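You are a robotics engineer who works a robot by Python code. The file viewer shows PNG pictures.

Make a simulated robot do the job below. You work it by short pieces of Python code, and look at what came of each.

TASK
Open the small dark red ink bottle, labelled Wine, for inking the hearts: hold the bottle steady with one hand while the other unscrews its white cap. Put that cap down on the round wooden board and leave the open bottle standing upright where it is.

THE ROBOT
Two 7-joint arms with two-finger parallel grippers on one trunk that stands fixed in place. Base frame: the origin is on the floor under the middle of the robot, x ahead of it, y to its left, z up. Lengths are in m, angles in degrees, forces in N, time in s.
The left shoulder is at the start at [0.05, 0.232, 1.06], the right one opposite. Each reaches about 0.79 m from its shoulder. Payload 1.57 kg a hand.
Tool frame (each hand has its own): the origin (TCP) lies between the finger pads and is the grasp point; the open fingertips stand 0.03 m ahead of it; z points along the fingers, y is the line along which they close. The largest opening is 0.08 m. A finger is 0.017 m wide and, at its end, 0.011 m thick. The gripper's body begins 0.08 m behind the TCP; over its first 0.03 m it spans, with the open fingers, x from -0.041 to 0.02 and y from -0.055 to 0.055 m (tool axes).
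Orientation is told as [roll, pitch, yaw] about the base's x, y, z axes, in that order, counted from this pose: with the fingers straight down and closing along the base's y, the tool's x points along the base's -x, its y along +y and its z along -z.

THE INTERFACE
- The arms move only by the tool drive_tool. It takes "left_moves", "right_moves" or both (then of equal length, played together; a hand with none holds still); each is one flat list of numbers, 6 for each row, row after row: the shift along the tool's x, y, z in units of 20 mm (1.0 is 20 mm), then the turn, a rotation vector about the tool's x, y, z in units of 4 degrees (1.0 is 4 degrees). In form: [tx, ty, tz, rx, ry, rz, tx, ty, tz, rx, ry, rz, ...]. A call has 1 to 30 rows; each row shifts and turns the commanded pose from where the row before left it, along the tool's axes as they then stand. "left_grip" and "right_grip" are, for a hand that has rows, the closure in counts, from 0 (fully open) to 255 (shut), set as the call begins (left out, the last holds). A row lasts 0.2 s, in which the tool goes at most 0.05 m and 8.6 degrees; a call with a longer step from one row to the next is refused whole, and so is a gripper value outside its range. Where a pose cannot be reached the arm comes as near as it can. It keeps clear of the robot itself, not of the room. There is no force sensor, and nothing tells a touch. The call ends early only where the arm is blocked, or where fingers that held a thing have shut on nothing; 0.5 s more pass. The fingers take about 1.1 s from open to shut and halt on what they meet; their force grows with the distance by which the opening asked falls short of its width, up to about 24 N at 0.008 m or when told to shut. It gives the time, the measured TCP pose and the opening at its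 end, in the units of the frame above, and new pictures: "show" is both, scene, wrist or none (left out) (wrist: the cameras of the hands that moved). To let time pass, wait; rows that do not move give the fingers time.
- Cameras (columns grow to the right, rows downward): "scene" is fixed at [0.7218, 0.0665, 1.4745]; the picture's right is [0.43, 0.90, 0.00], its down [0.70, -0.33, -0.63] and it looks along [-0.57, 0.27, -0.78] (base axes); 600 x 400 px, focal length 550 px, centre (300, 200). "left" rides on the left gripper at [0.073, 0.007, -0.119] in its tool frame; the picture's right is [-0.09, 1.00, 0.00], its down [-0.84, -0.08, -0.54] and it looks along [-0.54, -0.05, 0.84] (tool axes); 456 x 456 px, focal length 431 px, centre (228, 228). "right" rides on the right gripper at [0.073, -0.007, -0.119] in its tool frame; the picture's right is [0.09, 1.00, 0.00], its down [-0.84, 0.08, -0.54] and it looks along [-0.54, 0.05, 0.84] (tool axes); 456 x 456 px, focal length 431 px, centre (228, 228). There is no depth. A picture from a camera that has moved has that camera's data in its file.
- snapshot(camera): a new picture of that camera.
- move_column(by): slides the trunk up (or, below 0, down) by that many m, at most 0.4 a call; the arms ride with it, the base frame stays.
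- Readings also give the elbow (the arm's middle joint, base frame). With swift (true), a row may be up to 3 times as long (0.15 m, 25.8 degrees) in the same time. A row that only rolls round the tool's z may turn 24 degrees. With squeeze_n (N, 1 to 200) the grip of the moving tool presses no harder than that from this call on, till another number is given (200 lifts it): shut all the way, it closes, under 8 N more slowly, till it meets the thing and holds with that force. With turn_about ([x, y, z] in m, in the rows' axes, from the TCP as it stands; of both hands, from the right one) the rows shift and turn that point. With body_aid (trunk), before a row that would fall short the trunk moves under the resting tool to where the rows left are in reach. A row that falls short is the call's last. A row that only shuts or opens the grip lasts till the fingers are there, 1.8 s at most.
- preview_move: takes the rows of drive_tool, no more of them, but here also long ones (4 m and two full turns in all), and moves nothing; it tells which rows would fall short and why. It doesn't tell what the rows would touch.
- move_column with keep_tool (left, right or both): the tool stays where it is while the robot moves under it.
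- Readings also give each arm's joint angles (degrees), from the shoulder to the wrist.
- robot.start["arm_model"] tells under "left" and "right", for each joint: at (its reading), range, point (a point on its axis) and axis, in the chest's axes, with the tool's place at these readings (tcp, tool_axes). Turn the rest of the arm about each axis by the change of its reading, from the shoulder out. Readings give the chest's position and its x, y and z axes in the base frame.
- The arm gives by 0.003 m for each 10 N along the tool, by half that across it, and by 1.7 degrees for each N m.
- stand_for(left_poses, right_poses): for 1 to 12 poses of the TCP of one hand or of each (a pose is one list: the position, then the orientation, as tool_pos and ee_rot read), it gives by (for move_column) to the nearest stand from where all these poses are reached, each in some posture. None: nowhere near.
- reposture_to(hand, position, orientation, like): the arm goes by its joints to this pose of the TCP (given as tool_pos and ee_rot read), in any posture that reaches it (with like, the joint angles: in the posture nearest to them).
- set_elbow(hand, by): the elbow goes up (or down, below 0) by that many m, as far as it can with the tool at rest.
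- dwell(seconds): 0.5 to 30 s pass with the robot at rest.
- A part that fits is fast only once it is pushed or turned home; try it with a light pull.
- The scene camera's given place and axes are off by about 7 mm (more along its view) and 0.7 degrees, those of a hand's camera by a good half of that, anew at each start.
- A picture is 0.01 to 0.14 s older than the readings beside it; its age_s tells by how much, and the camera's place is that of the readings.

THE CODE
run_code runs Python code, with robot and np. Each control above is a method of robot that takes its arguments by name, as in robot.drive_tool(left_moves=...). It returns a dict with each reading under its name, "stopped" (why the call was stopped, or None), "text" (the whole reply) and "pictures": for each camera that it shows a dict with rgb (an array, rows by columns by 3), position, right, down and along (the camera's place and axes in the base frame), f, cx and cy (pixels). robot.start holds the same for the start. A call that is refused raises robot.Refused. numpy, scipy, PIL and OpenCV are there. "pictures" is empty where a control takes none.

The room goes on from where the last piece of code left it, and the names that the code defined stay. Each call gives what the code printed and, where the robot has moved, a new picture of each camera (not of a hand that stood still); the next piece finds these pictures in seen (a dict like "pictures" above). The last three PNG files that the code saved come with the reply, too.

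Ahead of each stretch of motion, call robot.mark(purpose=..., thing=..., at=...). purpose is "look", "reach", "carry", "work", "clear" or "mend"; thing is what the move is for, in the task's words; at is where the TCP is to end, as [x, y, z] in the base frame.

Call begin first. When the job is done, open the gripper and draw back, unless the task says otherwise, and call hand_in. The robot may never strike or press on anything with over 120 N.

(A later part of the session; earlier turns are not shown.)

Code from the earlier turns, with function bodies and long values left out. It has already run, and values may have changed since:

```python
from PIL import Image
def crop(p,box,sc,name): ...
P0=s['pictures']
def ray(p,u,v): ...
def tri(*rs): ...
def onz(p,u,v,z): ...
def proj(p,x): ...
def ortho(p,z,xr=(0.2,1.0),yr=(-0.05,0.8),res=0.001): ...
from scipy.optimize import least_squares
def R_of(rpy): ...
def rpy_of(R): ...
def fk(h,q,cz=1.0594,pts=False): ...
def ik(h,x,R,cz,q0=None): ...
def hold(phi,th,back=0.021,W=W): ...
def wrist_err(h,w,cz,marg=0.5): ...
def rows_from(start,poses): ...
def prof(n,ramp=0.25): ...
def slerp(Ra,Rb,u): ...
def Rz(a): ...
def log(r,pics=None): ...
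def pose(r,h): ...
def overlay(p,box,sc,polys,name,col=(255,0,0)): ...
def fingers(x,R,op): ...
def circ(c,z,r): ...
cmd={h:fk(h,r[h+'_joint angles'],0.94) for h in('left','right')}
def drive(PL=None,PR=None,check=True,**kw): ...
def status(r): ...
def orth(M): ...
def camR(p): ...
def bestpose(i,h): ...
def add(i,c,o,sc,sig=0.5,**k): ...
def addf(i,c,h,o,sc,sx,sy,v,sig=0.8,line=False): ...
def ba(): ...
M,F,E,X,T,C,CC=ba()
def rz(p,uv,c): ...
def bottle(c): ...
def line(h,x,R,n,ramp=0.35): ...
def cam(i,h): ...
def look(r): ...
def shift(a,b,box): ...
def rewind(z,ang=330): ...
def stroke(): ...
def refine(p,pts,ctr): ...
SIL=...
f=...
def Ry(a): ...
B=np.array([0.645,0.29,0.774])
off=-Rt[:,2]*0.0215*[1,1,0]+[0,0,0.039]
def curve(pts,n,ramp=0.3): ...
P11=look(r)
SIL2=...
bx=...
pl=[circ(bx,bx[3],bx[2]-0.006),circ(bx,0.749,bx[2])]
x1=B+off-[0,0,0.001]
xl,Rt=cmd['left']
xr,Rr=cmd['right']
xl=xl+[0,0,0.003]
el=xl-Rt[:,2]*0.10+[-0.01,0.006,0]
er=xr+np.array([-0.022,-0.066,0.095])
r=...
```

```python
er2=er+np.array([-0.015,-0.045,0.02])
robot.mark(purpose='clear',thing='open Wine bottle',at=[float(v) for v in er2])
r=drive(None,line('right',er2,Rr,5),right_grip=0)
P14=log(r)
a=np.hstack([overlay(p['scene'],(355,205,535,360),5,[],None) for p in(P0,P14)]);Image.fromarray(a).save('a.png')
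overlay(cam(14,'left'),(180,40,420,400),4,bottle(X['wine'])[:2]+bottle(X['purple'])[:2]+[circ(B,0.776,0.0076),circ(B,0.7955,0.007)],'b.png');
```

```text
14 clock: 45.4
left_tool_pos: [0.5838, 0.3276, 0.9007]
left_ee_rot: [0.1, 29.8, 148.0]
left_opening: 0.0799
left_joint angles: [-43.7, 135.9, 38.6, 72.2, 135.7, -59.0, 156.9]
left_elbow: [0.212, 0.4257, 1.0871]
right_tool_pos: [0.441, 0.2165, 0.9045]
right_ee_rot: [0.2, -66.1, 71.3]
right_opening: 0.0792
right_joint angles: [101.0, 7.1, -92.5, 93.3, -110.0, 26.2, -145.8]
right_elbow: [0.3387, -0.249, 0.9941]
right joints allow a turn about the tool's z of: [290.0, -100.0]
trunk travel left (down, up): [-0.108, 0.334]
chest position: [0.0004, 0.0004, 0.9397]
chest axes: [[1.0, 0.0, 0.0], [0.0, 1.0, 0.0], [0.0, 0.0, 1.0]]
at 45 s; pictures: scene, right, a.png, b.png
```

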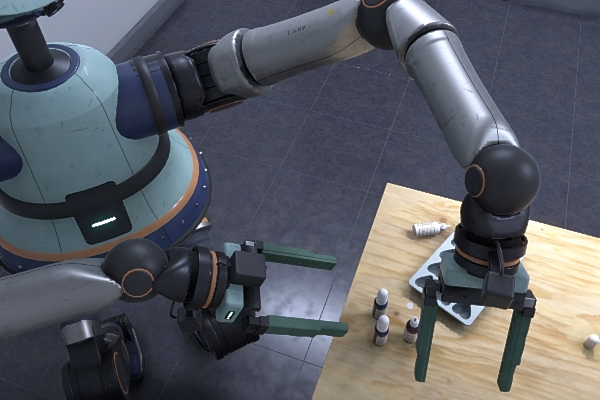

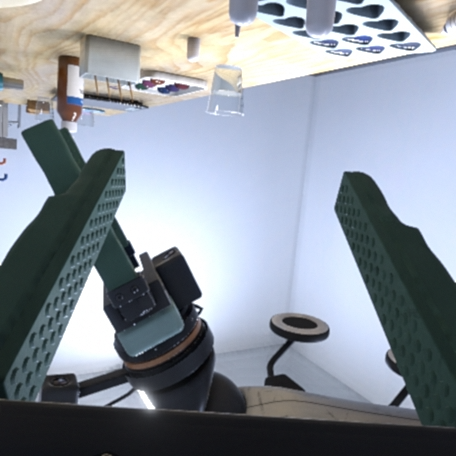

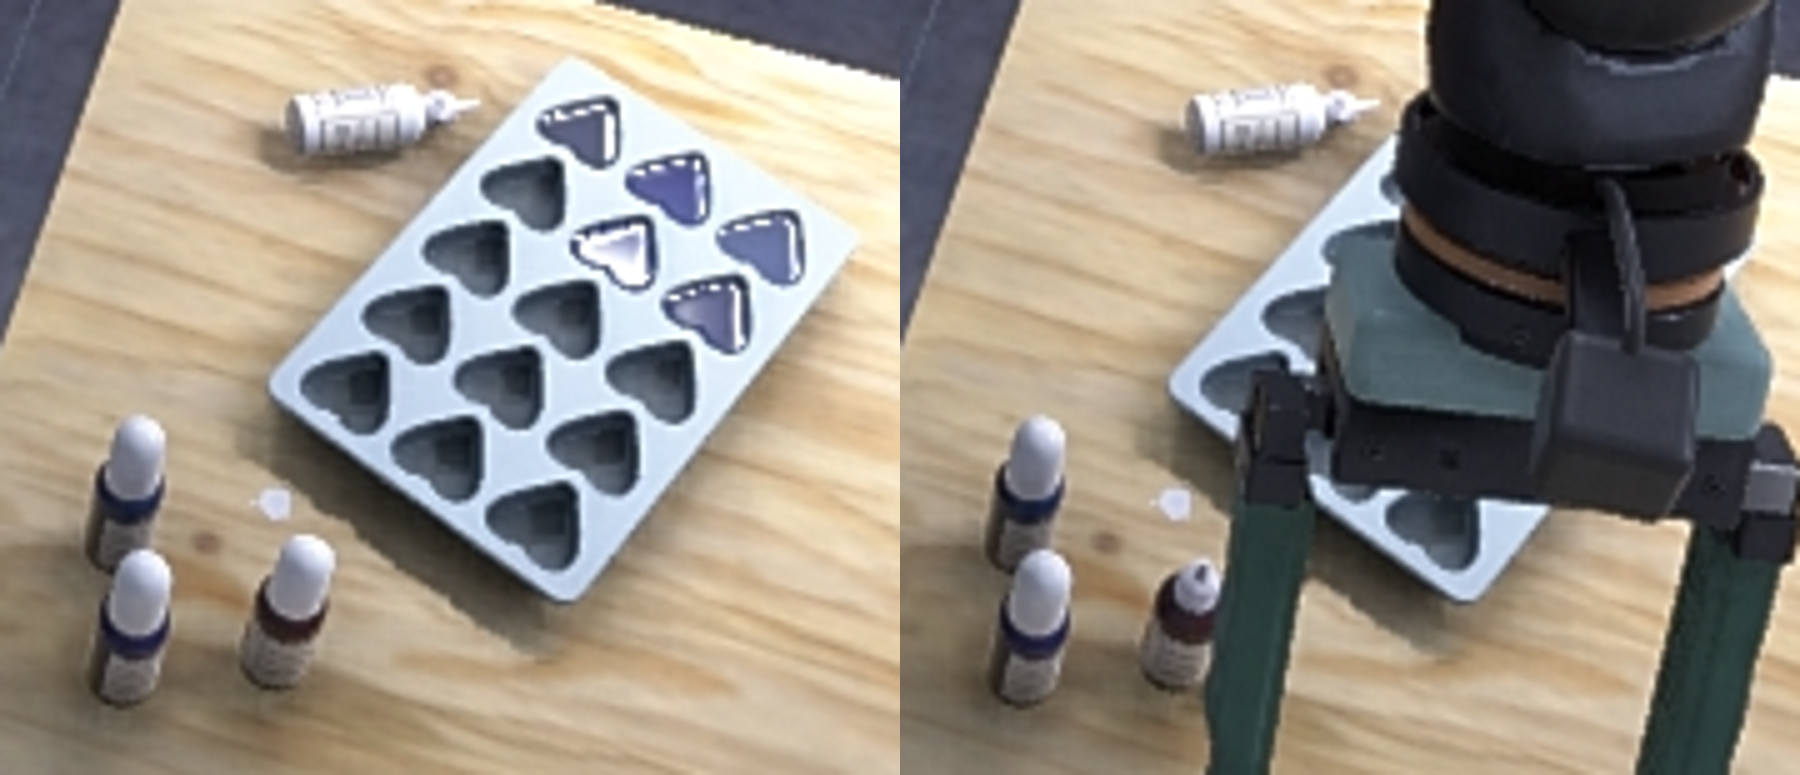

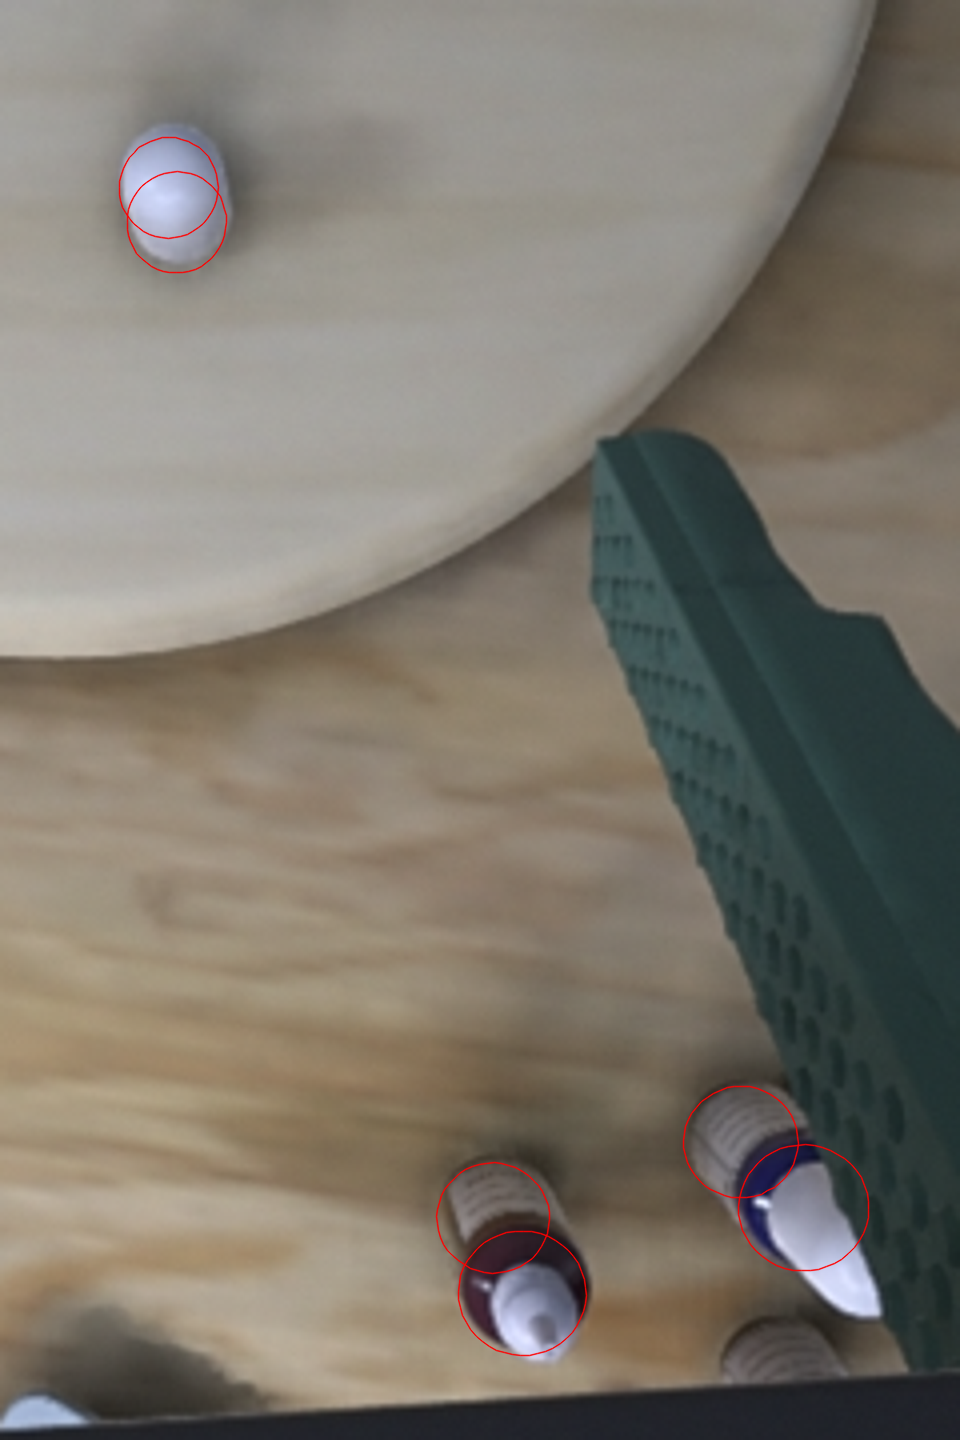

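Request:
hand_in()

```text
Handed in.
```

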